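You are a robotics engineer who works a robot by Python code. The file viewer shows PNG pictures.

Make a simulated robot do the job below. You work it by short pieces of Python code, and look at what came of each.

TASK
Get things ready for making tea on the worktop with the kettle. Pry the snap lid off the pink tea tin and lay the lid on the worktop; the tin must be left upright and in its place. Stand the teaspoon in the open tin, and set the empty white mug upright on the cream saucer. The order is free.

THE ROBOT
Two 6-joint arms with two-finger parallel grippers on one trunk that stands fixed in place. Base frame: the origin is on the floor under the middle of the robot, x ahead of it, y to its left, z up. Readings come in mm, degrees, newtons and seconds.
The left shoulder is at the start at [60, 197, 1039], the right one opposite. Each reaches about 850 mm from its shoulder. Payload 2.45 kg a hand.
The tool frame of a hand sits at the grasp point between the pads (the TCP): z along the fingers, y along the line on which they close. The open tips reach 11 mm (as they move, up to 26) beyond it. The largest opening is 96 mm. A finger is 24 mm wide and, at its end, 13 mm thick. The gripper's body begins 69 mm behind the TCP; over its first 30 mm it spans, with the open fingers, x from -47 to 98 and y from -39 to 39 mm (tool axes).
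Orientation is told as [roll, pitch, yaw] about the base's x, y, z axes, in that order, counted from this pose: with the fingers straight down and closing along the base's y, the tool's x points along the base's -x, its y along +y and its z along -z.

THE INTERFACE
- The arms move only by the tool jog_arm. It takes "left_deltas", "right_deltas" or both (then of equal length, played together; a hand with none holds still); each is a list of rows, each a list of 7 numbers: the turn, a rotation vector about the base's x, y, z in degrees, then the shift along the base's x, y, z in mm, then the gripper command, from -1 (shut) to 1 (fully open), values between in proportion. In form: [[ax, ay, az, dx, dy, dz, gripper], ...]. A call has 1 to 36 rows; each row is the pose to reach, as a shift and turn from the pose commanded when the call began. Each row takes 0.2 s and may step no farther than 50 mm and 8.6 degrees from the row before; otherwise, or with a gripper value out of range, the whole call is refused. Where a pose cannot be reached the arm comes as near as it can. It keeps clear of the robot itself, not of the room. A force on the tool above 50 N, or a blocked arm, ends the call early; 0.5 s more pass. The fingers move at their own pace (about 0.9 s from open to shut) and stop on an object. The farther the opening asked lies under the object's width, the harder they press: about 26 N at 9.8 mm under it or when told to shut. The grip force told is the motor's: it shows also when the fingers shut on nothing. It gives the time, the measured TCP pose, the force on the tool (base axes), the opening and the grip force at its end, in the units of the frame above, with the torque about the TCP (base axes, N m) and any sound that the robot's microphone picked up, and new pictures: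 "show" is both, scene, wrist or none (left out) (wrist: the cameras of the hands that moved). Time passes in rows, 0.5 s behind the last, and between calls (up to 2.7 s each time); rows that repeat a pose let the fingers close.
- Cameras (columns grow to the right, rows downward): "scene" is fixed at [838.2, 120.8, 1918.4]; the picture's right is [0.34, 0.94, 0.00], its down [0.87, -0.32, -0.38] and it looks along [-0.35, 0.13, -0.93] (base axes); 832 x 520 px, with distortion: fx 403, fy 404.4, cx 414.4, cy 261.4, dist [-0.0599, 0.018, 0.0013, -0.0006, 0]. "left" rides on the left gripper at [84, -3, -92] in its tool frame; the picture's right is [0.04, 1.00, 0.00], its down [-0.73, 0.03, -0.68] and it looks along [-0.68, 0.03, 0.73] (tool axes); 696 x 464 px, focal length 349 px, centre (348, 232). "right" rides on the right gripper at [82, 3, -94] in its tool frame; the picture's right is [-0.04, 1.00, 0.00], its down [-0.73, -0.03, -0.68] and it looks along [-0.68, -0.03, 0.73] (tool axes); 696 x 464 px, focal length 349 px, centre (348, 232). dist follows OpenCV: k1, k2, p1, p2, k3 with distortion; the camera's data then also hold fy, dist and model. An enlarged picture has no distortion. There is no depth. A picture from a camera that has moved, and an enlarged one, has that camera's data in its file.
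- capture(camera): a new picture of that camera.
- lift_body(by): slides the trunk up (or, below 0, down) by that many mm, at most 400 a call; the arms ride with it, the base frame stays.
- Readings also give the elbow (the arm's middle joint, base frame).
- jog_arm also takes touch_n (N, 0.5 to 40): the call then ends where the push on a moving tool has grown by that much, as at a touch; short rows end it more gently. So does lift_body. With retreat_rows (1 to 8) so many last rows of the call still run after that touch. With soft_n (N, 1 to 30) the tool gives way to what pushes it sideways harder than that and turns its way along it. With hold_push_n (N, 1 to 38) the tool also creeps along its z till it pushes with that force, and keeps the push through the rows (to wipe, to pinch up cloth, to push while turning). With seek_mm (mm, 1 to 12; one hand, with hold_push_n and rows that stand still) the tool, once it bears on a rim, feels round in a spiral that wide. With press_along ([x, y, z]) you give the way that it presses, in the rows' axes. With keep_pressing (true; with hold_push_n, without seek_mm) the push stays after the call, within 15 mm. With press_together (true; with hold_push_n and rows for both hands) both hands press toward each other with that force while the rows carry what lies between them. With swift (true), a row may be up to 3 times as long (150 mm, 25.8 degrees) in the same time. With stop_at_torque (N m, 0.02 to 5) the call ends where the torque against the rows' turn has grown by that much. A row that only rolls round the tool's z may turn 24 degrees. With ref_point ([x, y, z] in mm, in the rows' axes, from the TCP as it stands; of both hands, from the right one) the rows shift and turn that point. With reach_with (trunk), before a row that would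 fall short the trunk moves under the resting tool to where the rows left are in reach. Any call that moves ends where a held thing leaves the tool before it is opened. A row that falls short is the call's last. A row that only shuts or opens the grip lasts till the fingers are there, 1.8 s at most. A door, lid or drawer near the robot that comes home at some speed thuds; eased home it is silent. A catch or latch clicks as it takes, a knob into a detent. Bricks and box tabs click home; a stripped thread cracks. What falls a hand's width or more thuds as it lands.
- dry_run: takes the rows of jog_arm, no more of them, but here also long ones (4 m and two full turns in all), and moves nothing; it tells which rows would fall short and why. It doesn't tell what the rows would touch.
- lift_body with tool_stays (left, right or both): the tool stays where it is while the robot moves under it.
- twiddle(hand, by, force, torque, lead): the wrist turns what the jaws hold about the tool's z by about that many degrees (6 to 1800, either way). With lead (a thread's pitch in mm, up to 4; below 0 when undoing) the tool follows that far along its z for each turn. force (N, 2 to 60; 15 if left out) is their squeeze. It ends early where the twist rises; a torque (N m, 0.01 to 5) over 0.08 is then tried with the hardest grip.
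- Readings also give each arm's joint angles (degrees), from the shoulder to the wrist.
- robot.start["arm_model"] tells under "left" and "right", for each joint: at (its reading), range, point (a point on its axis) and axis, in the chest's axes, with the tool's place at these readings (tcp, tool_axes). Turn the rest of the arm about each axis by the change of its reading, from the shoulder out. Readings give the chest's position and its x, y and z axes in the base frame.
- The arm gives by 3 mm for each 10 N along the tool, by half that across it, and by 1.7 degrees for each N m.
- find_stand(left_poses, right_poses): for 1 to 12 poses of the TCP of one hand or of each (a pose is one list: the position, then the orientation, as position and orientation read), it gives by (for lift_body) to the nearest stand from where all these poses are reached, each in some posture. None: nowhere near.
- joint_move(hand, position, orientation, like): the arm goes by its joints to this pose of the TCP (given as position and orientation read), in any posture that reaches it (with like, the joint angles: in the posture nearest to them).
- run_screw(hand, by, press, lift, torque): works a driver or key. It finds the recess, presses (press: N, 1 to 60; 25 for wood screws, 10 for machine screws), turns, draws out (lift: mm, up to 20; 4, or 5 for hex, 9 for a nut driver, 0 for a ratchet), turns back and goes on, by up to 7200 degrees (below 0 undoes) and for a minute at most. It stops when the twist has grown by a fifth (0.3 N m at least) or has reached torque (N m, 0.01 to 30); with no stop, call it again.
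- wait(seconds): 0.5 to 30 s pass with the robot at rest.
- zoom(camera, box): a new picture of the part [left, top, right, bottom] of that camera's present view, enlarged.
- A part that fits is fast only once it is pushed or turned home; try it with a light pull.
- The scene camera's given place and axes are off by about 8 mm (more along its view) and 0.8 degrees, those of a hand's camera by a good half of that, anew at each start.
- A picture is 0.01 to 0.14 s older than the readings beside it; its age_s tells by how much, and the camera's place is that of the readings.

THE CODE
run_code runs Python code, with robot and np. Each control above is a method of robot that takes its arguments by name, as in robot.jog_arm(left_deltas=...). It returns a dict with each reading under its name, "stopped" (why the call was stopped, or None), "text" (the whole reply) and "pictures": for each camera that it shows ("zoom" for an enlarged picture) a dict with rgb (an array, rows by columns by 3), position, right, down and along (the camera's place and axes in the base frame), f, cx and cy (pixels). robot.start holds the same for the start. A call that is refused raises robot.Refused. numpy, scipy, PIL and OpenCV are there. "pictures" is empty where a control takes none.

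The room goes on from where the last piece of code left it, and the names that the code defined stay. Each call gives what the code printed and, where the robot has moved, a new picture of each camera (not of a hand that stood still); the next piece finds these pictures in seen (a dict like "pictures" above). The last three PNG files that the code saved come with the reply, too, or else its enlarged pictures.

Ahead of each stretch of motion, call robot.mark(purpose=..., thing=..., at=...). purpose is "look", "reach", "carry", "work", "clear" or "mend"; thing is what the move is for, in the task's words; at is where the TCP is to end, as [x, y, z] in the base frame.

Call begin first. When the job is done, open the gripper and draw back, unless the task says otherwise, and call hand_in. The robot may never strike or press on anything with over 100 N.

Request:
begin()

```text
The code runs in /workdir/runs/start0.
t: 0.0
left_position: [355.6, 414.7, 1236.3]
left_orientation: [-0.1, 0.0, 0.0]
left_wrist_force: [1.4, -1.0, 0.6]
left_moment: [0.0, 0.0, -0.01]
left_gripper_width: 95.8
left_finger_force: 0.2
left_joint angles: [11.6, 2.3, 0.0, 66.5, -20.5, 106.0, -18.3]
left_elbow: [106.4, 323.0, 1349.7]
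right_position: [366.5, 62.9, 1232.5]
right_orientation: [0.0, 0.0, 0.1]
right_wrist_force: [0.0, -0.3, -0.6]
right_moment: [-0.02, 0.0, 0.0]
right_gripper_width: 95.9
right_finger_force: 0.0
right_joint angles: [-51.8, 32.3, 0.0, 57.1, -12.7, 106.2, 50.0]
right_elbow: [190.3, -132.1, 1341.6]
trunk travel left (down, up): [-514.0, 76.0]
chest position: [0.8, 1.2, 1037.5]
chest axes: [[1.0, 0.0, -0.0004], [0.0, 1.0, 0.0], [0.0004, 0.0, 1.0]]
at 0 s; pictures: scene, right, left
```

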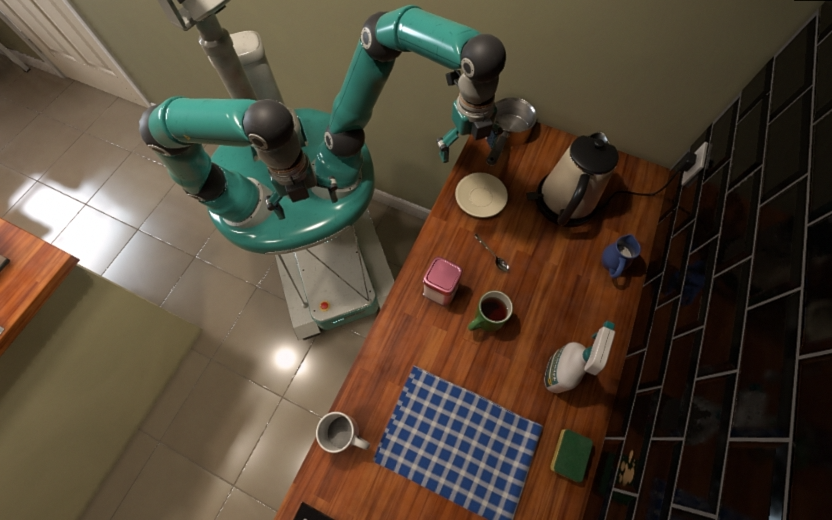

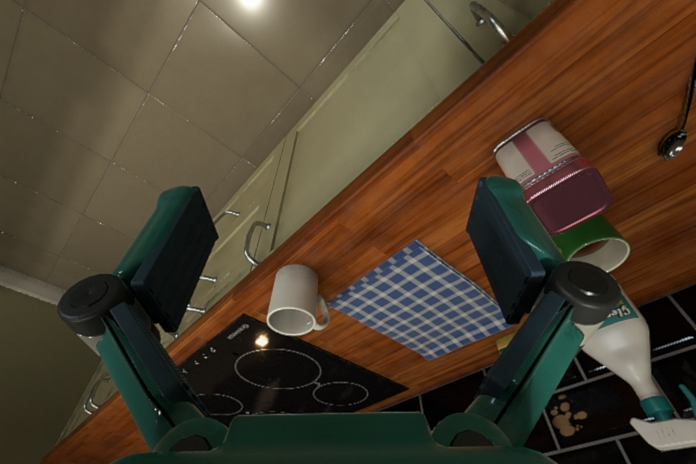

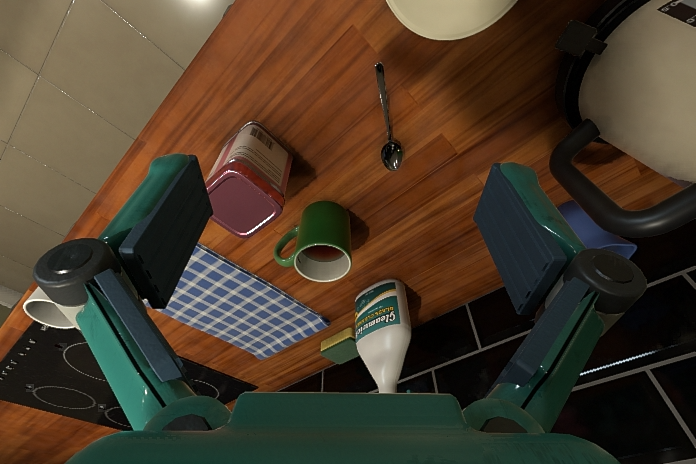

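```python
import numpy as np, cv2, json
from PIL import Image
print(robot.start.keys())
for k,v in robot.start['pictures'].items():
    print(k,{a:(b if a!='rgb' else b.shape) for a,b in v.items()})
print(json.dumps(robot.start['arm_model'],default=str))
Z={}
def zoom(cam,box,name):
    r=robot.zoom(camera=cam,box=box)
    p=r['pictures']['zoom']; Z[name]=p
    Image.fromarray(p['rgb']).save(name+'.png')
    print(name,{a:(b if a!='rgb' else b.shape) for a,b in p.items()})
    return p
zoom('scene',[400,240,490,320],'s_tin')
zoom('left',[180,105,330,255],'l_tin')
zoom('right',[475,105,635,255],'r_tin')
```

```text
dict_keys(['stopped', 'text', 't', 'left_position', 'left_orientation', 'left_wrist_force', 'left_moment', 'left_gripper_width', 'left_finger_force', 'left_joint angles', 'left_elbow', 'right_position', 'right_orientation', 'right_wrist_force', 'right_moment', 'right_gripper_width', 'right_finger_force', 'right_joint angles', 'right_elbow', 'trunk travel left (down, up)', 'chest position', 'chest axes', 'pictures', 'arm_model'])
scene {'position': array([ 838.2,  120.8, 1918.4]), 'right': array([0.341, 0.94 , 0.   ]), 'down': array([ 0.8705, -0.3158, -0.3775]), 'along': array([-0.3549,  0.1288, -0.926 ]), 'f': 403.0, 'cx': 414.4, 'cy': 261.4, 'fy': 404.4, 'dist': array([-0.0599,  0.018 ,  0.0013, -0.0006,  0.    ]), 'model': 'radial', 'age_s': 0.019, 'rgb': (520, 832, 3)}
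right {'position': array([ 284. ,   67. , 1326.5]), 'right': array([ 0.0393,  0.9993, -0.0015]), 'down': array([ 0.7348, -0.0279,  0.6778]), 'along': array([ 0.6772, -0.0278, -0.7353]), 'f': 349.0, 'cx': 348.0, 'cy': 232.0, 'age_s': 0.019, 'rgb': (464, 696, 3)}
left {'position': array([ 273. ,  411.4, 1329. ]), 'right': array([-4.140e-02,  9.991e-01,  8.000e-04]), 'down': array([0.7325, 0.0298, 0.6802]), 'along': array([ 0.6795,  0.0288, -0.7331]), 'f': 349.0, 'cx': 348.0, 'cy': 232.0, 'age_s': 0.04, 'rgb': (464, 696, 3)}
{"left": {"at": [11.65, 2.26, 0.0, 66.45, -20.45, 106.04, -18.27], "range": [[-129.0, 129.0], [-84.0, 118.0], [0.0, 0.0], [2.0, 147.0], [-164.0, 164.0], [-115.0, 115.0], [-172.0, 172.0]], "point": [[59.6, 142.9, -147.0], [59.6, 197.2, 1.5], [63.4, 232.3, 95.5], [107.1, 320.6, 311.1], [177.7, 357.0, 368.4], [354.7, 415.4, 422.1], [354.7, 415.4, 352.1]], "axis": [[-0.0004, 0.3429, 0.9394], [-0.2017, 0.92, -0.3359], [0.0, 0.0, 0.0], [-0.2017, 0.92, -0.3359], [-0.9125, -0.3012, -0.277], [-0.3134, 0.9496, -0.0001], [-0.0007, -0.0001, 1.0]], "slides": [false, false, false, false, false, false, false], "tcp": [354.8, 415.4, 200.5], "tool_axes": [[-1.0, 0.0001, -0.0007], [0.0001, 1.0, 0.0001], [0.0007, 0.0001, -1.0]]}, "right": {"at": [-51.82, 32.3, 0.0, 57.09, -12.74, 106.24, 49.97], "range": [[-129.0, 129.0], [-84.0, 118.0], [0.0, 0.0], [2.0, 147.0], [-164.0, 164.0], [-115.0, 115.0], [-172.0, 172.0]], "point": [[59.6, -143.0, -147.0], [59.6, -197.2, 1.5], [92.7, -186.7, 95.7], [188.6, -133.5, 305.9], [244.7, -78.9, 364.7], [364.5, 63.6, 418.9], [364.6, 63.6, 348.9]], "axis": [[0.0004, 0.3429, -0.9394], [-0.7862, 0.5806, 0.2116], [0.0, 0.0, 0.0], [-0.7862, 0.5806, 0.2116], [0.6179, 0.7348, 0.2798], [-0.7653, 0.6436, 0.0], [0.0001, 0.0002, -1.0]], "slides": [false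, false, false, false, false, false, false], "tcp": [364.6, 63.6, 197.3], "tool_axes": [[-1.0, 0.0006, -0.0001], [0.0006, 1.0, 0.0002], [0.0001, 0.0002, -1.0]]}}
s_tin {'position': array([ 838.2,  120.8, 1918.4]), 'right': array([0.341, 0.94 , 0.   ]), 'down': array([ 0.8705, -0.3158, -0.3775]), 'along': array([-0.3549,  0.1288, -0.926 ]), 'f': 2612.9, 'cx': 216.5, 'cy': 138.9, 'age_s': 0.019, 'rgb': (518, 832, 3)}
l_tin {'position': array([ 273. ,  411.4, 1329. ]), 'right': array([-4.140e-02,  9.991e-01,  8.000e-04]), 'down': array([0.7325, 0.0298, 0.6802]), 'along': array([ 0.6795,  0.0288, -0.7331]), 'f': 1079.5, 'cx': 635.7, 'cy': 392.9, 'age_s': 0.04, 'rgb': (464, 696, 3)}
r_tin {'position': array([ 284. ,   67. , 1326.5]), 'right': array([ 0.0393,  0.9993, -0.0015]), 'down': array([ 0.7348, -0.0279,  0.6778]), 'along': array([ 0.6772, -0.0278, -0.7353]), 'f': 1079.5, 'cx': -292.3, 'cy': 392.9, 'age_s': 0.019, 'rgb': (464, 696, 3)}
at 0 s; pictures: s_tin.png, l_tin.png, r_tin.png
```

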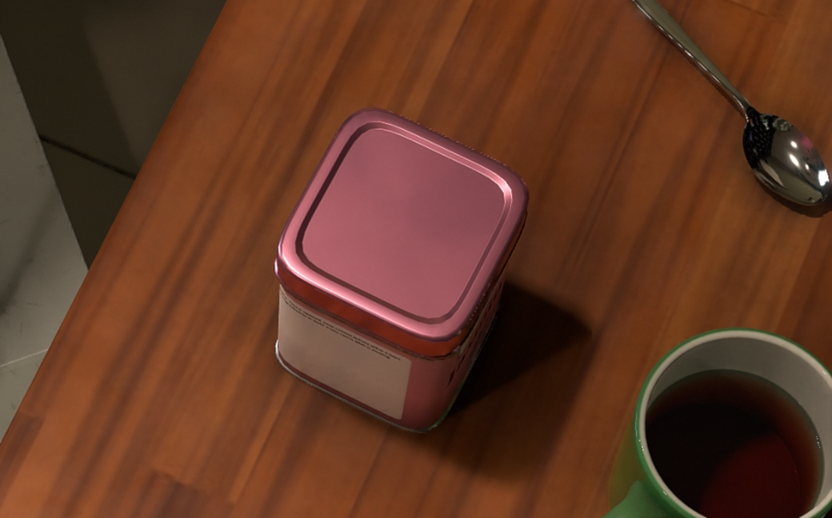

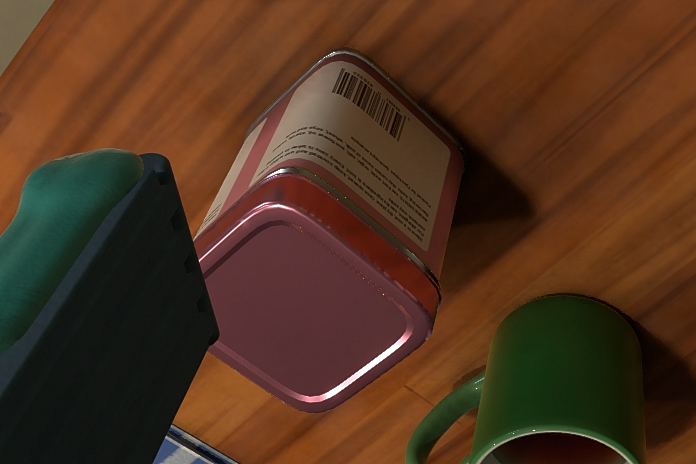

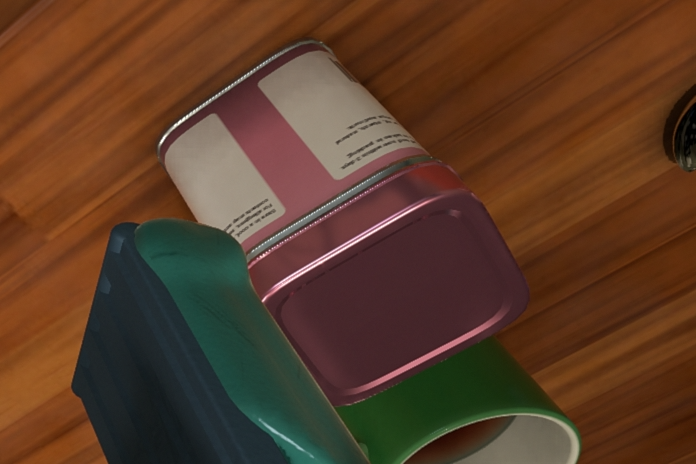

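```python
zoom('scene',[445,160,545,285],'s_spoon')
zoom('left',[320,50,460,185],'l_spoon')
zoom('scene',[300,395,390,470],'s_mug')
```

```text
s_spoon {'position': array([ 838.2,  120.8, 1918.4]), 'right': array([0.341, 0.94 , 0.   ]), 'down': array([ 0.8705, -0.3158, -0.3775]), 'along': array([-0.3549,  0.1288, -0.926 ]), 'f': 1659.5, 'cx': 80.9, 'cy': 420.9, 'age_s': 0.019, 'rgb': (518, 832, 3)}
l_spoon {'position': array([ 273. ,  411.4, 1329. ]), 'right': array([-4.140e-02,  9.991e-01,  8.000e-04]), 'down': array([0.7325, 0.0298, 0.6802]), 'along': array([ 0.6795,  0.0288, -0.7331]), 'f': 1199.5, 'cx': 203.6, 'cy': 625.5, 'age_s': 0.04, 'rgb': (464, 696, 3)}
s_mug {'position': array([ 838.2,  120.8, 1918.4]), 'right': array([0.341, 0.94 , 0.   ]), 'down': array([ 0.8705, -0.3158, -0.3775]), 'along': array([-0.3549,  0.1288, -0.926 ]), 'f': 2693.1, 'cx': 886.5, 'cy': -894.3, 'age_s': 0.019, 'rgb': (518, 832, 3)}
at 0 s; pictures: s_spoon.png, l_spoon.png, s_mug.png
```

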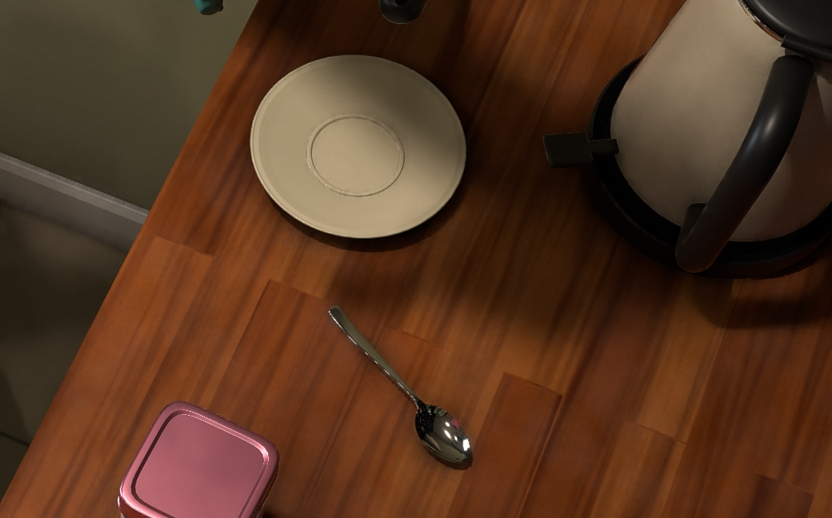

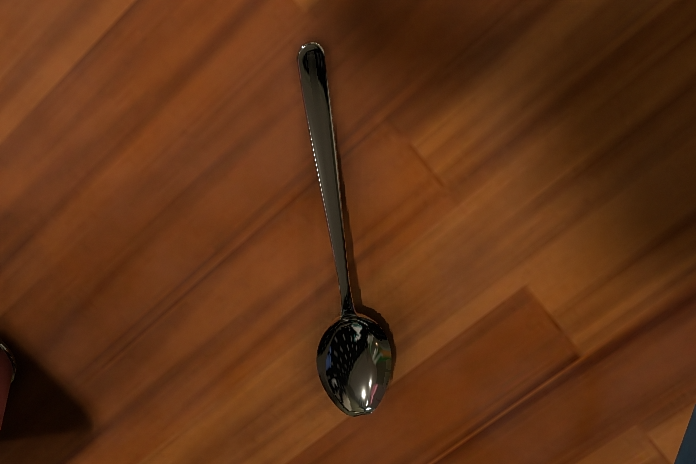

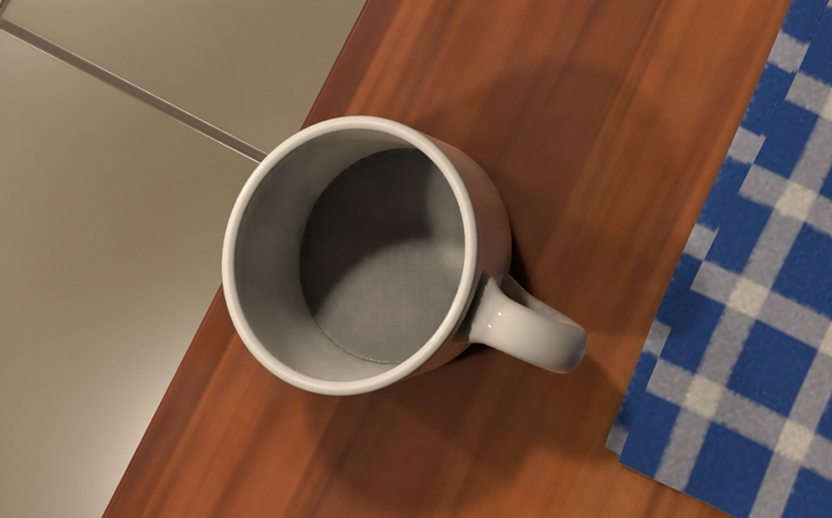

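```python
zoom('right',[245,250,355,350],'r_mug')
zoom('left',[370,0,540,110],'l_saucer')
zoom('scene',[260,80,700,520],'s_all')
```

```text
r_mug {'position': array([ 284. ,   67. , 1326.5]), 'right': array([ 0.0393,  0.9993, -0.0015]), 'down': array([ 0.7348, -0.0279,  0.6778]), 'along': array([ 0.6772, -0.0278, -0.7353]), 'f': 1619.3, 'cx': 570.7, 'cy': -83.5, 'age_s': 0.019, 'rgb': (464, 696, 3)}
l_saucer {'position': array([ 273. ,  411.4, 1329. ]), 'right': array([-4.140e-02,  9.991e-01,  8.000e-04]), 'down': array([0.7325, 0.0298, 0.6802]), 'along': array([ 0.6795,  0.0288, -0.7331]), 'f': 1428.8, 'cx': -90.1, 'cy': 949.8, 'age_s': 0.04, 'rgb': (464, 696, 3)}
s_all {'position': array([ 838.2,  120.8, 1918.4]), 'right': array([0.341, 0.94 , 0.   ]), 'down': array([ 0.8705, -0.3158, -0.3775]), 'along': array([-0.3549,  0.1288, -0.926 ]), 'f': 457.9, 'cx': 336.6, 'cy': 213.7, 'age_s': 0.019, 'rgb': (518, 832, 3)}
at 0 s; pictures: r_mug.png, l_saucer.png, s_all.png
```

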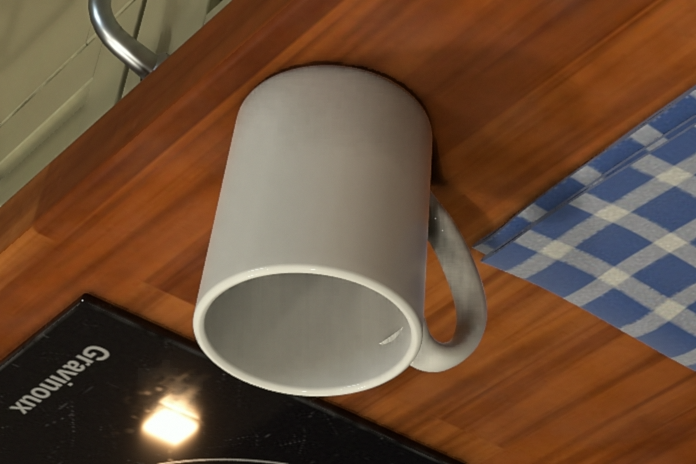

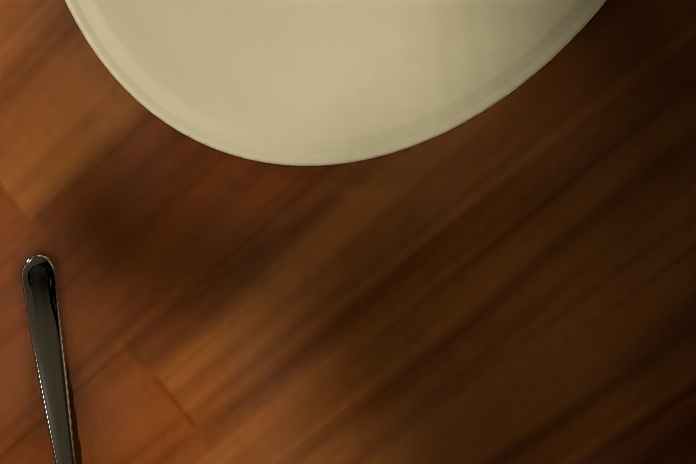

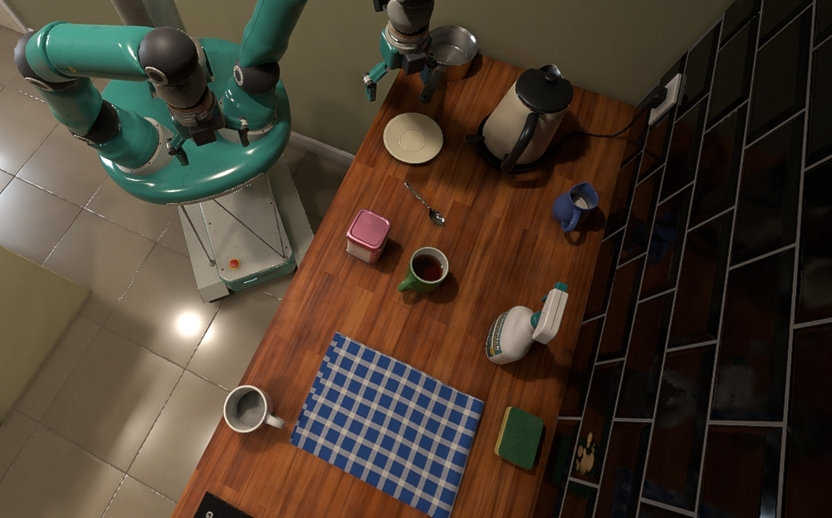

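```python
from scipy.spatial.transform import Rotation as Rot
from scipy.optimize import least_squares
np.set_printoptions(precision=2,suppress=True,linewidth=160)
S0=robot.start['pictures']
def ray(p,u,v):
    if 'dist' in p and p.get('dist') is not None:
        K=np.array([[p['f'],0,p['cx']],[0,p.get('fy',p['f']),p['cy']],[0,0,1]])
        x,y=cv2.undistortPoints(np.array([[[u,v]]],float),K,np.array(p['dist']))[0,0]
    else:
        x=(u-p['cx'])/p['f'];y=(v-p['cy'])/p['f']
    d=np.array(p['along'])+x*np.array(p['right'])+y*np.array(p['down'])
    return np.array(p['position'],float),d/np.linalg.norm(d)
def proj(p,X):
    X=np.atleast_2d(X)-np.array(p['position'])
    z=X@p['along'];x=X@p['right']/z;y=X@p['down']/z
    if 'dist' in p and p.get('dist') is not None:
        k1,k2,p1,p2,k3=p['dist'];r2=x*x+y*y;q=1+k1*r2+k2*r2*r2
        x,y=x*q+2*p1*x*y+p2*(r2+2*x*x),y*q+p1*(r2+2*y*y)+2*p2*x*y
    return np.c_[p['f']*x+p['cx'],p.get('fy',p['f'])*y+p['cy']]
def tri(*obs):
    A=np.zeros((3,3));b=np.zeros(3);R=[]
    for p,u,v in obs:
        o,d=ray(p,u,v);M=np.eye(3)-np.outer(d,d);A+=M;b+=M@o;R.append((o,M))
    X=np.linalg.solve(A,b)
    return X,[round(float(np.linalg.norm(M@(X-o))),1) for o,M in R]
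def onz(p,u,v,z):
    o,d=ray(p,u,v);return o+d*(z-o[2])/d[2]
print('spoon end',tri((Z['s_spoon'],332,308),(Z['l_spoon'],311,43)))
print('spoon tip',tri((Z['s_spoon'],467,461),(Z['l_spoon'],360,415)))
print('plank corner',tri((Z['s_spoon'],505,373),(Z['l_spoon'],527,287)))
print('plank corner2',tri((Z['s_spoon'],562,394),(Z['l_spoon'],580,357)))
print('cloth corner',tri((S0['scene'],414,366),(S0['right'],417,240)))
print('cloth corner2',tri((S0['scene'],542,425),(S0['left'],329,323)))
print('cloth corner3',tri((Z['s_mug'],621,463),(Z['r_mug'],481,262)))
print('cloth corner4',tri((S0['right'],428,360),(S0['left'],261,360)))
print('hob corner',tri((S0['scene'],303,502),(Z['r_mug'],84,294)))
print('tin centre',tri((Z['s_tin'],403,222),(Z['l_tin'],298,307),(Z['r_tin'],397,300)))
print('mug centre',tri((Z['s_mug'],350,255),(Z['r_mug'],308,330)))
```

```text
spoon end (array([413.59, 459.65, 865.71]), [3.2, 3.2])
spoon tip (array([557.08, 493.5 , 886.48]), [2.3, 2.3])
plank corner (array([502.38, 554.94, 869.14]), [0.5, 0.5])
plank corner2 (array([531.33, 583.26, 873.62]), [0.8, 0.8])
cloth corner (array([708.2 , 168.05, 891.39]), [1.2, 1.2])
cloth corner2 (array([942.28, 400.59, 904.03]), [3.0, 3.0])
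cloth corner3 (array([883.92,   5.65, 900.29]), [2.9, 2.9])
cloth corner4 (array([1101.59,  230.39,  910.29]), [0.4, 0.4])
hob corner (array([ 905.64, -175.46,  897.23]), [6.0, 6.0])
tin centre (array([ 537.15,  301.41, 1009.51]), [7.2, 8.8, 8.1])
mug centre (array([794.1 , -46.96, 992.23]), [3.1, 3.1])
at 0 s; pictures: none, as the robot has not moved
```

```python
def zq(cam,box):
    return robot.zoom(camera=cam,box=box)['pictures']['zoom']
def tiles(cam,W,H,n,sub=None):
    out=[]
    for i in range(n):
        for j in range(n):
            b=[W*i/n,H*j/n,W*(i+1)/n,H*(j+1)/n]
            if sub and (b[2]<sub[0] or b[0]>sub[2] or b[3]<sub[1] or b[1]>sub[3]): continue
            out.append(zq(cam,[int(round(x)) for x in b]))
    return out
TS=tiles('scene',832,520,4,[270,100,700,520]); TL=tiles('left',696,464,2); TR=tiles('right',696,464,2)
def ortho(pics,z,x0=250,x1=1150,y0=-250,y1=800,s=1.0):
    xs=np.arange(x0,x1,s);ys=np.arange(y0,y1,s)
    X,Y=np.meshgrid(xs,ys,indexing='ij')
    P=np.c_[X.ravel(),Y.ravel(),np.full(X.size,z)]
    out=np.zeros(X.shape+(3,),np.uint8)
    for p in pics:
        uv=proj(p,P).astype(np.float32)
        u=uv[:,0].reshape(X.shape);v=uv[:,1].reshape(X.shape)
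        h,w=p['rgb'].shape[:2]
        m=(u>=-0.5)&(u<=w-0.5)&(v>=-0.5)&(v<=h-0.5)&(((P-p['position'])@p['along']).reshape(X.shape)>0)
        im=cv2.remap(p['rgb'],u,v,cv2.INTER_LINEAR,borderMode=cv2.BORDER_REPLICATE)
        out[m]=im[m]
    return out
OS=ortho([S0['scene']]+TS,890);OL=ortho(TL,890);OR=ortho(TR,890)
for n,o in (('os',OS),('ol',OL),('or',OR)): Image.fromarray(o).save(n+'.png')
```

```text
at 0 s; pictures: os.png, ol.png, or.png
```

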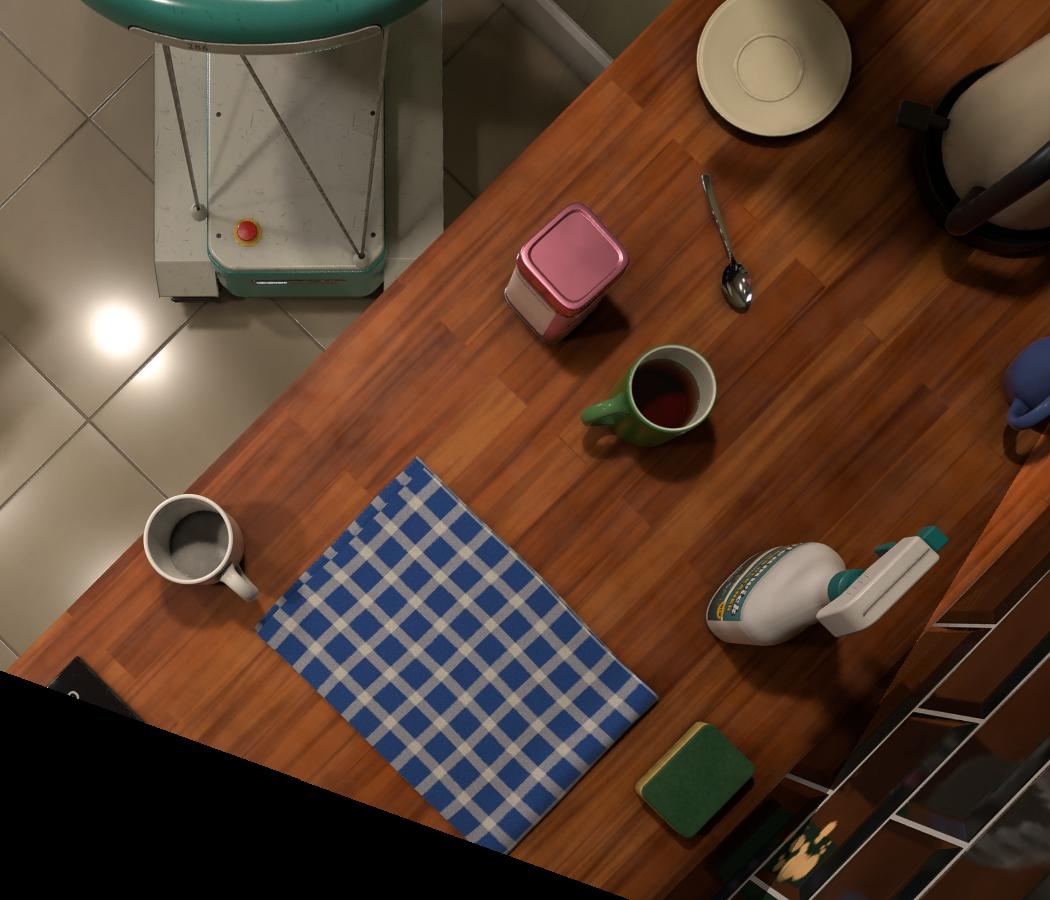

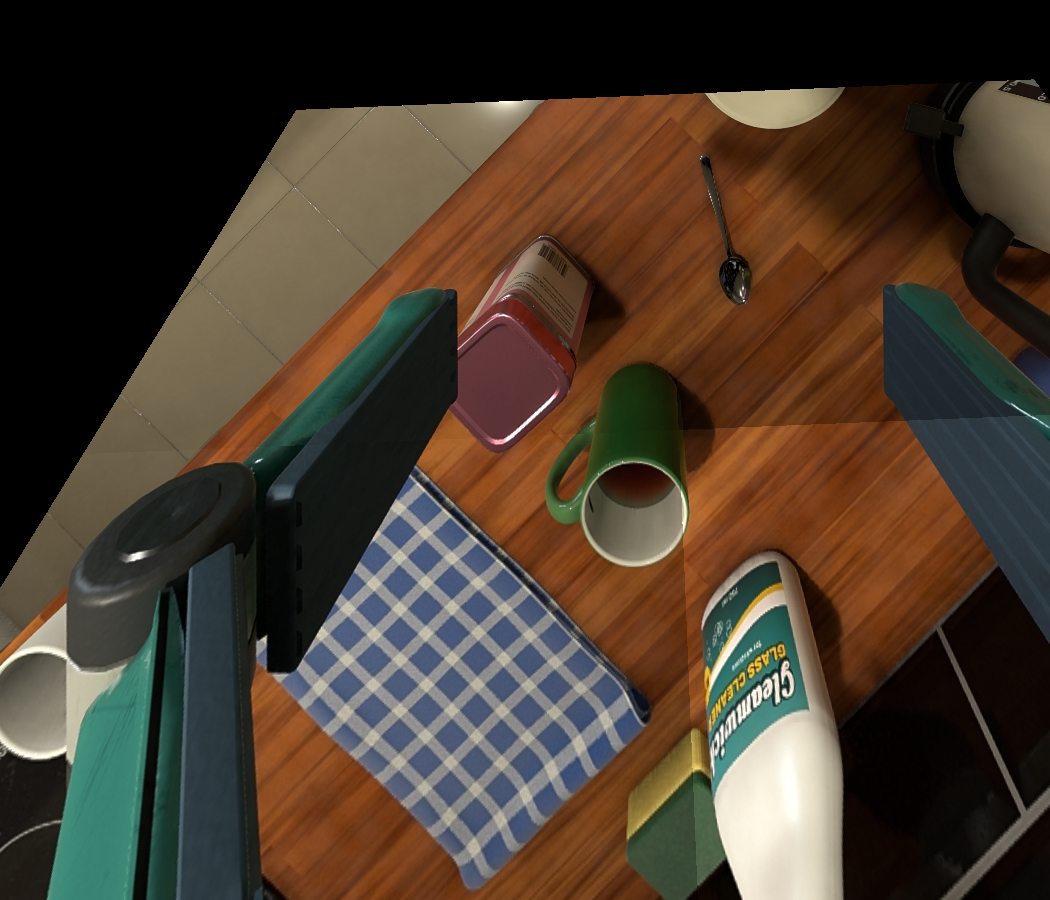

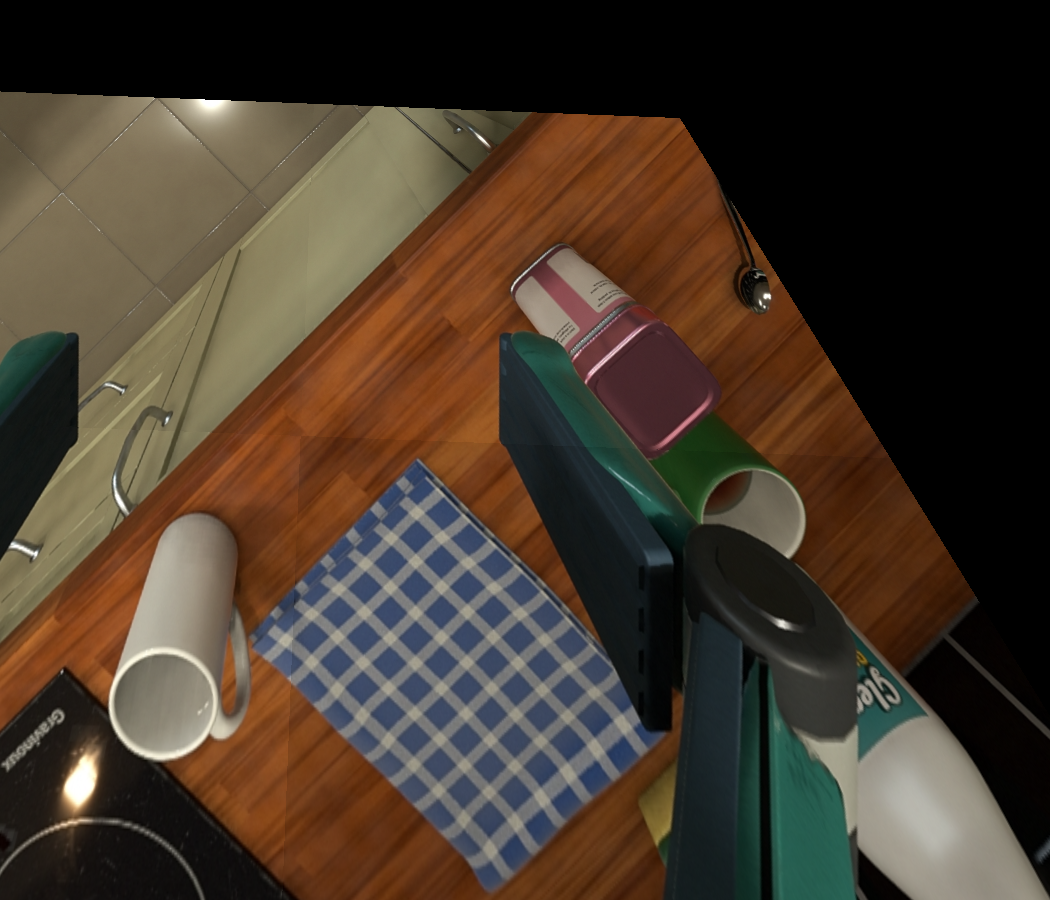

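```python
def woodmask(o):
    h=cv2.cvtColor(cv2.GaussianBlur(o,(0,0),1),cv2.COLOR_RGB2HSV)
    return (h[...,0]>=4)&(h[...,0]<=17)&(h[...,1]>140)&(h[...,2]>25)
def hp(o):
    g=np.log(cv2.cvtColor(o,cv2.COLOR_RGB2GRAY).astype(np.float32)+5)
    return cv2.GaussianBlur(g,(0,0),1.0)-cv2.GaussianBlur(g,(0,0),6)
def match(A,B,r=28,s=26,step=20,th=0.6):
    ma,mb=woodmask(A),woodmask(B);a,b=hp(A),hp(B);out=[]
    for i in range(r+s,A.shape[0]-r-s,step):
        for j in range(r+s,A.shape[1]-r-s,step):
            if ma[i-r-4:i+r+4,j-r-4:j+r+4].mean()<0.995: continue
            c=cv2.matchTemplate(b[i-r-s:i+r+s,j-r-s:j+r+s],a[i-r:i+r,j-r:j+r],cv2.TM_CCOEFF_NORMED)
            k,l=np.unravel_index(c.argmax(),c.shape)
            if c.max()<th or k in(0,2*s) or l in (0,2*s): continue
            if mb[i+k-s-r:i+k-s+r,j+l-s-r:j+l-s+r].mean()<0.99: continue
            c2=c.copy();c2[max(0,k-4):k+5,max(0,l-4):l+5]=0
            if c.max()-c2.max()<0.04: continue
            out.append((i,j,i+k-s,j+l-s,c.max()))
    return np.array(out)
mSL=match(OS,OL);mSR=match(OS,OR);mLR=match(OL,OR)
print(len(mSL),len(mSR),len(mLR))
vis=OS.copy()
for m,c in((mSL,(0,255,0)),(mSR,(0,200,255))):
    for i,j,k,l,q in m: cv2.line(vis,(int(j),int(i)),(int(l),int(k)),c,1);cv2.circle(vis,(int(j),int(i)),2,c,-1)
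Image.fromarray(vis).save('m.png')
zoom('scene',[420,90,530,175],'s_lh');zoom('scene',[250,150,360,235],'s_rh')
```

```text
74 60 70
s_lh {'position': array([ 838.2,  120.8, 1918.4]), 'right': array([0.34, 0.94, 0.  ]), 'down': array([ 0.87, -0.32, -0.38]), 'along': array([-0.35,  0.13, -0.93]), 'f': 2391.6, 'cx': 50.2, 'cy': 1031.2, 'age_s': 0.019, 'rgb': (518, 832, 3)}
s_rh {'position': array([ 838.2,  120.8, 1918.4]), 'right': array([0.34, 0.94, 0.  ]), 'down': array([ 0.87, -0.32, -0.38]), 'along': array([-0.35,  0.13, -0.93]), 'f': 2419.8, 'cx': 1079.9, 'cy': 676.6, 'age_s': 0.019, 'rgb': (518, 832, 3)}
at 0 s; pictures: m.png, s_lh.png, s_rh.png
```

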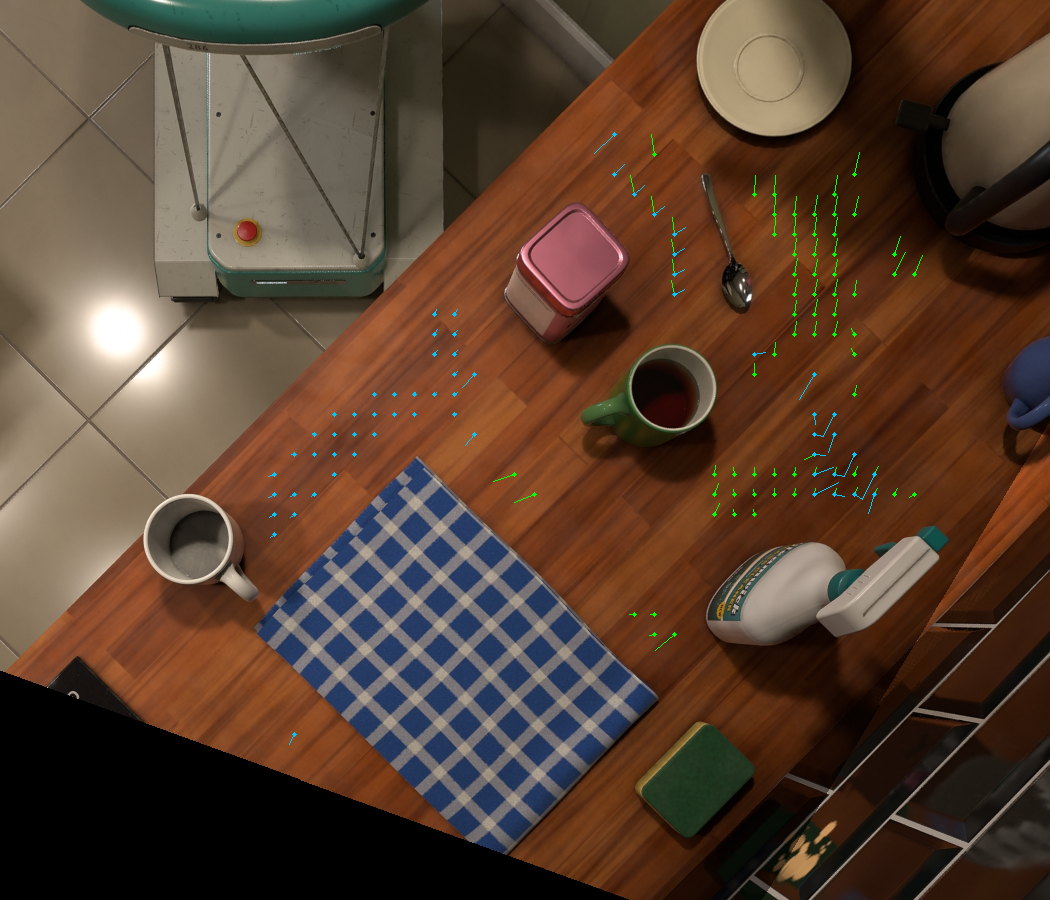

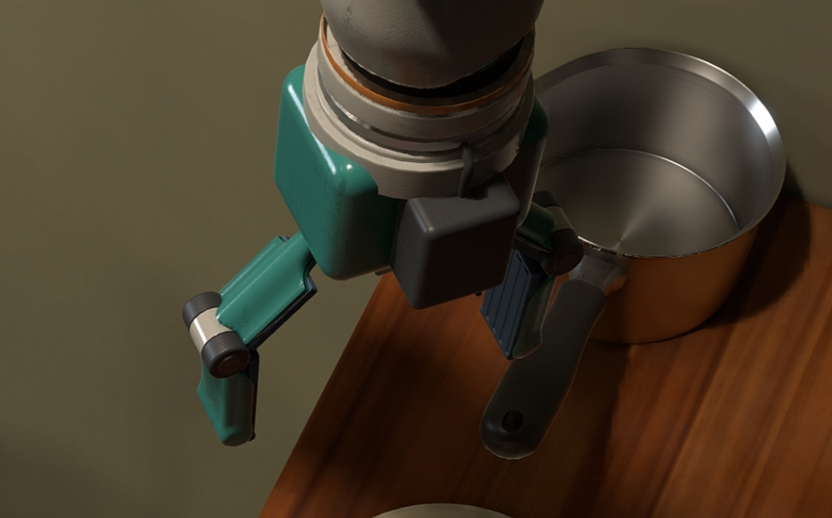

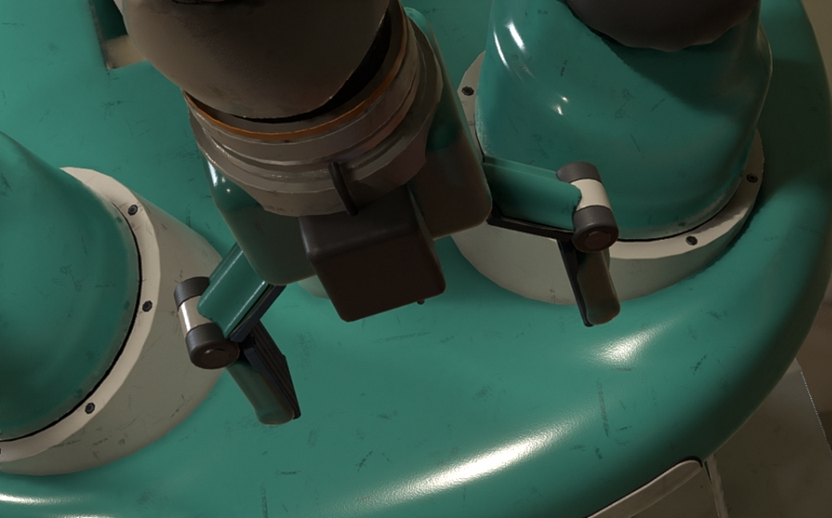

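```python
a=zq('left',[140,140,230,230]);b=zq('left',[460,145,550,235]);c=zq('right',[140,170,230,260]);d=zq('right',[450,160,540,250])
Z.update(lf1=a,lf2=b,rf1=c,rf2=d)
Image.fromarray(np.vstack([np.hstack([a['rgb'],b['rgb']]),np.hstack([c['rgb'],d['rgb']])])).point(lambda v:int(255*(v/255)**0.6)).save('f.png')
```

```text
at 0 s; pictures: f.png
```

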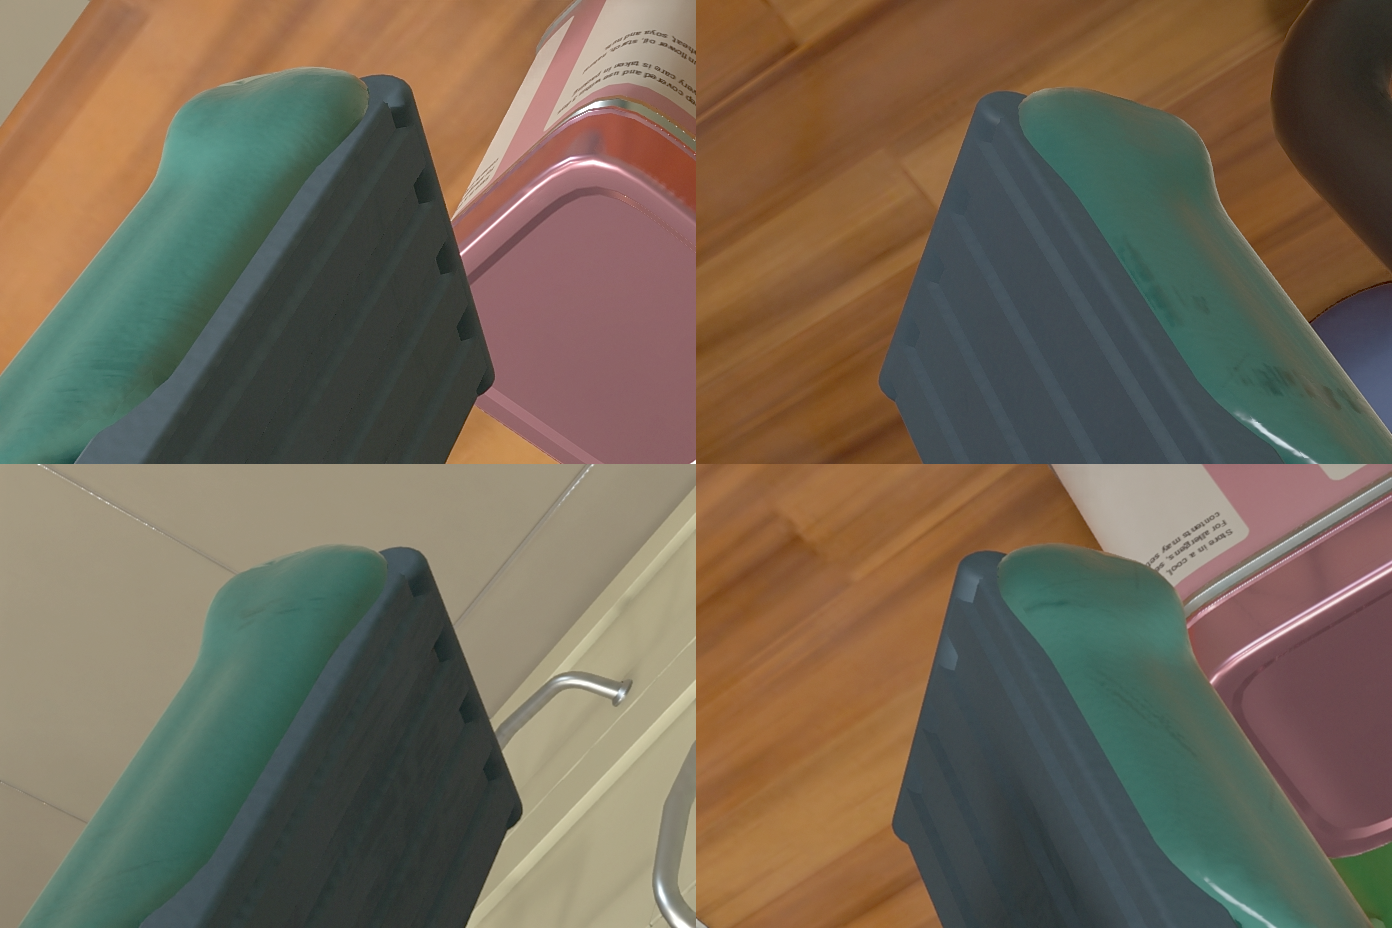

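```python
R0=np.diag([-1.,1,-1])
def toolR(o): return Rot.from_euler('xyz',o,degrees=True).as_matrix()@R0
def oriOf(R): return Rot.from_matrix(R@R0.T).as_euler('xyz',degrees=True)
st=robot.start
pose0={h:(np.array(st[h+'_position']),toolR(st[h+'_orientation'])) for h in('left','right')}
def corr(p,c,Rt=None):
    # c: shift(3), rotvec deg(3), in the camera's own axes
    B=np.c_[p['right'],p['down'],p['along']]
    U,_,Vt=np.linalg.svd(B);B=U@Vt
    B2=B@Rot.from_rotvec(c[3:6],degrees=True).as_matrix()
    q=dict(p);q['position']=np.array(p['position'])+B@c[:3];q['right'],q['down'],q['along']=B2.T
    return q
def ideal(p):
    q={k:p[k] for k in('position','right','down','along','f','cx','cy')};return q
I0={k:ideal(S0[k]) for k in S0}
def topx(cam,i,j): return proj(I0[cam],np.c_[250+i,-250+j,np.full(len(i),890.)])
pairs=[(a,topx(a,m[:,0],m[:,1]),b,topx(b,m[:,2],m[:,3])) for a,b,m in(('scene','left',mSL),('scene','right',mSR),('left','right',mLR))]
def onzv(p,uv,z):
    d=np.array(p['along'])+np.outer((uv[:,0]-p['cx'])/p['f'],p['right'])+np.outer((uv[:,1]-p['cy'])/p['f'],p['down'])
    return p['position']+d*((z-p['position'][2])/d[:,2])[:,None]
fm=[('left','lf1','left',1,-1,411,88),('left','lf1','left',-1,-1,494,382),('left','lf2','left',1,1,284,99),('left','lf2','left',-1,1,183,384),
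('right','rf1','right',1,-1,423,92),('right','rf1','right',-1,-1,522,350),('right','rf2','right',1,1,264,96),('right','rf2','right',-1,1,196,362),
('scene','s_lh','left',-1,-1,254,439),('scene','s_lh','left',-1,1,510,359),('scene','s_rh','right',-1,-1,299,417),('scene','s_rh','right',-1,1,588,326)]
idx={'scene':0,'left':6,'right':12}
def res(x,v=False):
    C={k:x[i:i+6] for k,i in idx.items()};zt=x[18];xw,tz=x[19:21]
    r=[]
    for a,ua,b,ub in pairs:
        e=(onzv(corr(I0[a],C[a]),ua,zt)-onzv(corr(I0[b],C[b]),ub,zt))[:,:2]
        if v: print(a,b,np.median(np.abs(e),0),(np.linalg.norm(e,axis=1)<2).mean())
        e=e/1.0; n=np.linalg.norm(e,axis=1,keepdims=True)+1e-9
        r+=list((e/n*np.sqrt(2*np.log1p(n*n/2))).ravel())
    for cam,z,h,sx,sy,u,w in fm:
        P=pose0[h][0]+pose0[h][1]@np.array([sx*xw,sy*48.2,tz])
        p=corr(Z[z],C[cam]);e=(proj(p,P)[0]-[u,w])*np.linalg.norm(P-p['position'])/p['f']
        if v: print(cam,z,e)
        r+=list(e/(1.0 if cam=='scene' else 0.5))
    r+=list(C['scene']/[6,6,10,.6,.6,.6])+list(C['left']/[3,3,4,.4,.4,.4])+list(C['right']/[3,3,4,.4,.4,.4])+[(xw-11)/1,(tz-10.7)/0.7]
    return np.array(r)
x0=np.zeros(21);x0[18:]=[890,11,10.7]
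s=least_squares(res,x0);res(s.x,True);print(s.x, s.cost)
print(np.sqrt(np.diag(np.linalg.inv(s.jac.T@s.jac))))
```

```text
scene left [0.41 0.39] 0.8378378378378378
scene right [0.33 0.41] 0.7833333333333333
left right [0.39 0.4 ] 0.7714285714285715
left lf1 [-0.1  -0.09]
left lf1 [ 0.1  -0.11]
left lf2 [0.09 0.29]
left lf2 [-0.09  0.11]
right rf1 [ 0.04 -0.02]
right rf1 [ 0.14 -0.2 ]
right rf2 [-0.09  0.09]
right rf2 [-0.17 -0.  ]
scene s_lh [ 0.96 -0.81]
scene s_lh [-0.5  0.1]
scene s_rh [ 0.73 -0.05]
scene s_rh [-0.7   0.66]
[  1.9   -3.4    7.16   1.03  -0.33   0.3    0.52   5.28  10.23   0.22  -0.01   0.41   1.01  -1.74   4.24   0.14   0.59   0.01 908.44  11.9   10.49] 229.5440020246438
[2.07 1.85 1.52 0.11 0.12 0.07 0.28 0.54 0.66 0.06 0.07 0.08 0.29 0.53 0.69 0.06 0.07 0.06 0.89 0.19 0.67]
at 0 s; pictures: none, as the robot has not moved
```

```python
CAL={k:s.x[i:i+6].copy() for k,i in idx.items()};ZT=s.x[18]
def cz(n): return corr(Z[n],CAL[{'s':'scene','l':'left','r':'right'}[n[0]]])
C0={k:corr(S0[k],CAL[k]) for k in S0}
print('spoon end',tri((cz('s_spoon'),332,308),(cz('l_spoon'),311,43)))
print('spoon neck',tri((cz('s_spoon'),420,404),(cz('l_spoon'),348,313)))
print('spoon tip',tri((cz('s_spoon'),467,461),(cz('l_spoon'),360,415)))
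print('plank corner',tri((cz('s_spoon'),505,373),(cz('l_spoon'),527,287)))
print('cloth corner',tri((C0['scene'],414,366),(C0['right'],417,240)))
print('cloth corner3',tri((cz('s_mug'),621,463),(cz('r_mug'),481,262)))
print('hob corner',tri((C0['scene'],303,502),(cz('r_mug'),84,294)))
print('tin centre',tri((cz('s_tin'),403,222),(cz('l_tin'),298,307),(cz('r_tin'),397,300)))
print('mug centre',tri((cz('s_mug'),350,255),(cz('r_mug'),308,330)))
def fitcircle(obs,x0):
    def r(x):
        return [np.linalg.norm(onz(p,u,v,x[2])[:2]-x[:2])-x[3] for p,L in obs for u,v in L]
    s=least_squares(r,x0);return s.x,np.abs(s.fun).max()
print('mug rim',fitcircle([(cz('s_mug'),[(222,262),(358,116),(478,250),(338,395),(262,162),(440,346),(262,366),(446,158)]),(cz('r_mug'),[(193,322),(297,264),(422,338),(320,397),(230,279),(395,376),(235,375),(385,286)])],[790,-40,1000,42]))
print('saucer rim',fitcircle([(cz('s_spoon'),[(250,143),(356,55),(466,150),(358,238),(283,79),(434,213),(282,209),(434,84)]),(cz('l_saucer'),[(66,2),(310,166),(604,2),(150,111),(500,99),(400,152),(220,150)])],[320,520,925,75]))
print('saucer well',[onz(cz('s_spoon'),u,v,ZT+6) for u,v in[(307,154),(405,156),(356,115),(356,196),(356,155.5)]])
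print('green rim',fitcircle([(C0['scene'],[(479,307),(496,291),(513,307),(496,323)]),(C0['left'],[(294,262),(322,244),(351,262),(322,282)])],[660,400,1000,40]))
print('handle',tri((cz('s_mug'),581,356),(cz('r_mug'),484,305)), onz(cz('s_mug'),581,356,960))
```

```text
spoon end (array([407.36, 453.91, 909.14]), [0.3, 0.3])
spoon neck (array([496.78, 475.55, 921.22]), [0.1, 0.1])
spoon tip (array([542.76, 487.01, 918.38]), [0.9, 0.9])
plank corner (array([491.07, 543.41, 907.33]), [0.5, 0.5])
cloth corner (array([686.63, 170.13, 909.23]), [0.8, 0.8])
cloth corner3 (array([858.59,  13.62, 913.41]), [0.0, 0.0])
hob corner (array([ 880.32, -161.76,  909.57]), [0.5, 0.5])
tin centre (array([ 525.91,  303.11, 1021.66]), [1.1, 0.8, 1.3])
mug centre (array([ 772.15,  -38.  , 1001.9 ]), [0.2, 0.2])
mug rim (array([ 771.75,  -37.66, 1003.47,   39.94]), np.float64(1.5394153180967933))
saucer rim (array([304.04, 515.45, 927.37,  74.59]), np.float64(1.263278356233755))
saucer well [array([292.11, 483.87, 914.44]), array([317.52, 547.62, 914.44]), array([274.42, 529.19, 914.44]), array([335.3 , 502.31, 914.44]), array([305.2 , 515.6 , 914.44])]
green rim (array([ 639.6 ,  392.28, 1004.  ,   39.07]), np.float64(1.0547407429248992))
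handle (array([823.71,  17.41, 958.65]), [1.4, 1.4]) [823.7   16.12 960.  ]
at 0 s; pictures: none, as the robot has not moved
```

```python
def ortho2(pics,z,c,half=70,s=0.3):
    return ortho(pics,z,c[0]-half,c[0]+half,c[1]-half,c[1]+half,s)
ims=[ortho2([cz(n)],1022,[526,303]) for n in('s_tin','l_tin','r_tin')]
Image.fromarray(np.hstack(ims)).point(lambda v:int(255*(v/255)**0.7)).save('t.png')
zoom('left',[225,150,300,215],'l_tin2');zoom('right',[520,140,610,205],'r_tin2')
```

```text
l_tin2 {'position': array([ 273. ,  411.4, 1329. ]), 'right': array([-0.04,  1.  ,  0.  ]), 'down': array([0.73, 0.03, 0.68]), 'along': array([ 0.68,  0.03, -0.73]), 'f': 2491.2, 'cx': 958.3, 'cy': 585.4, 'age_s': 0.04, 'rgb': (464, 696, 3)}
r_tin2 {'position': array([ 284. ,   67. , 1326.5]), 'right': array([ 0.04,  1.  , -0.  ]), 'down': array([ 0.73, -0.03,  0.68]), 'along': array([ 0.68, -0.03, -0.74]), 'f': 2491.2, 'cx': -1201.0, 'cy': 656.7, 'age_s': 0.019, 'rgb': (464, 696, 3)}
at 0 s; pictures: t.png, l_tin2.png, r_tin2.png
```

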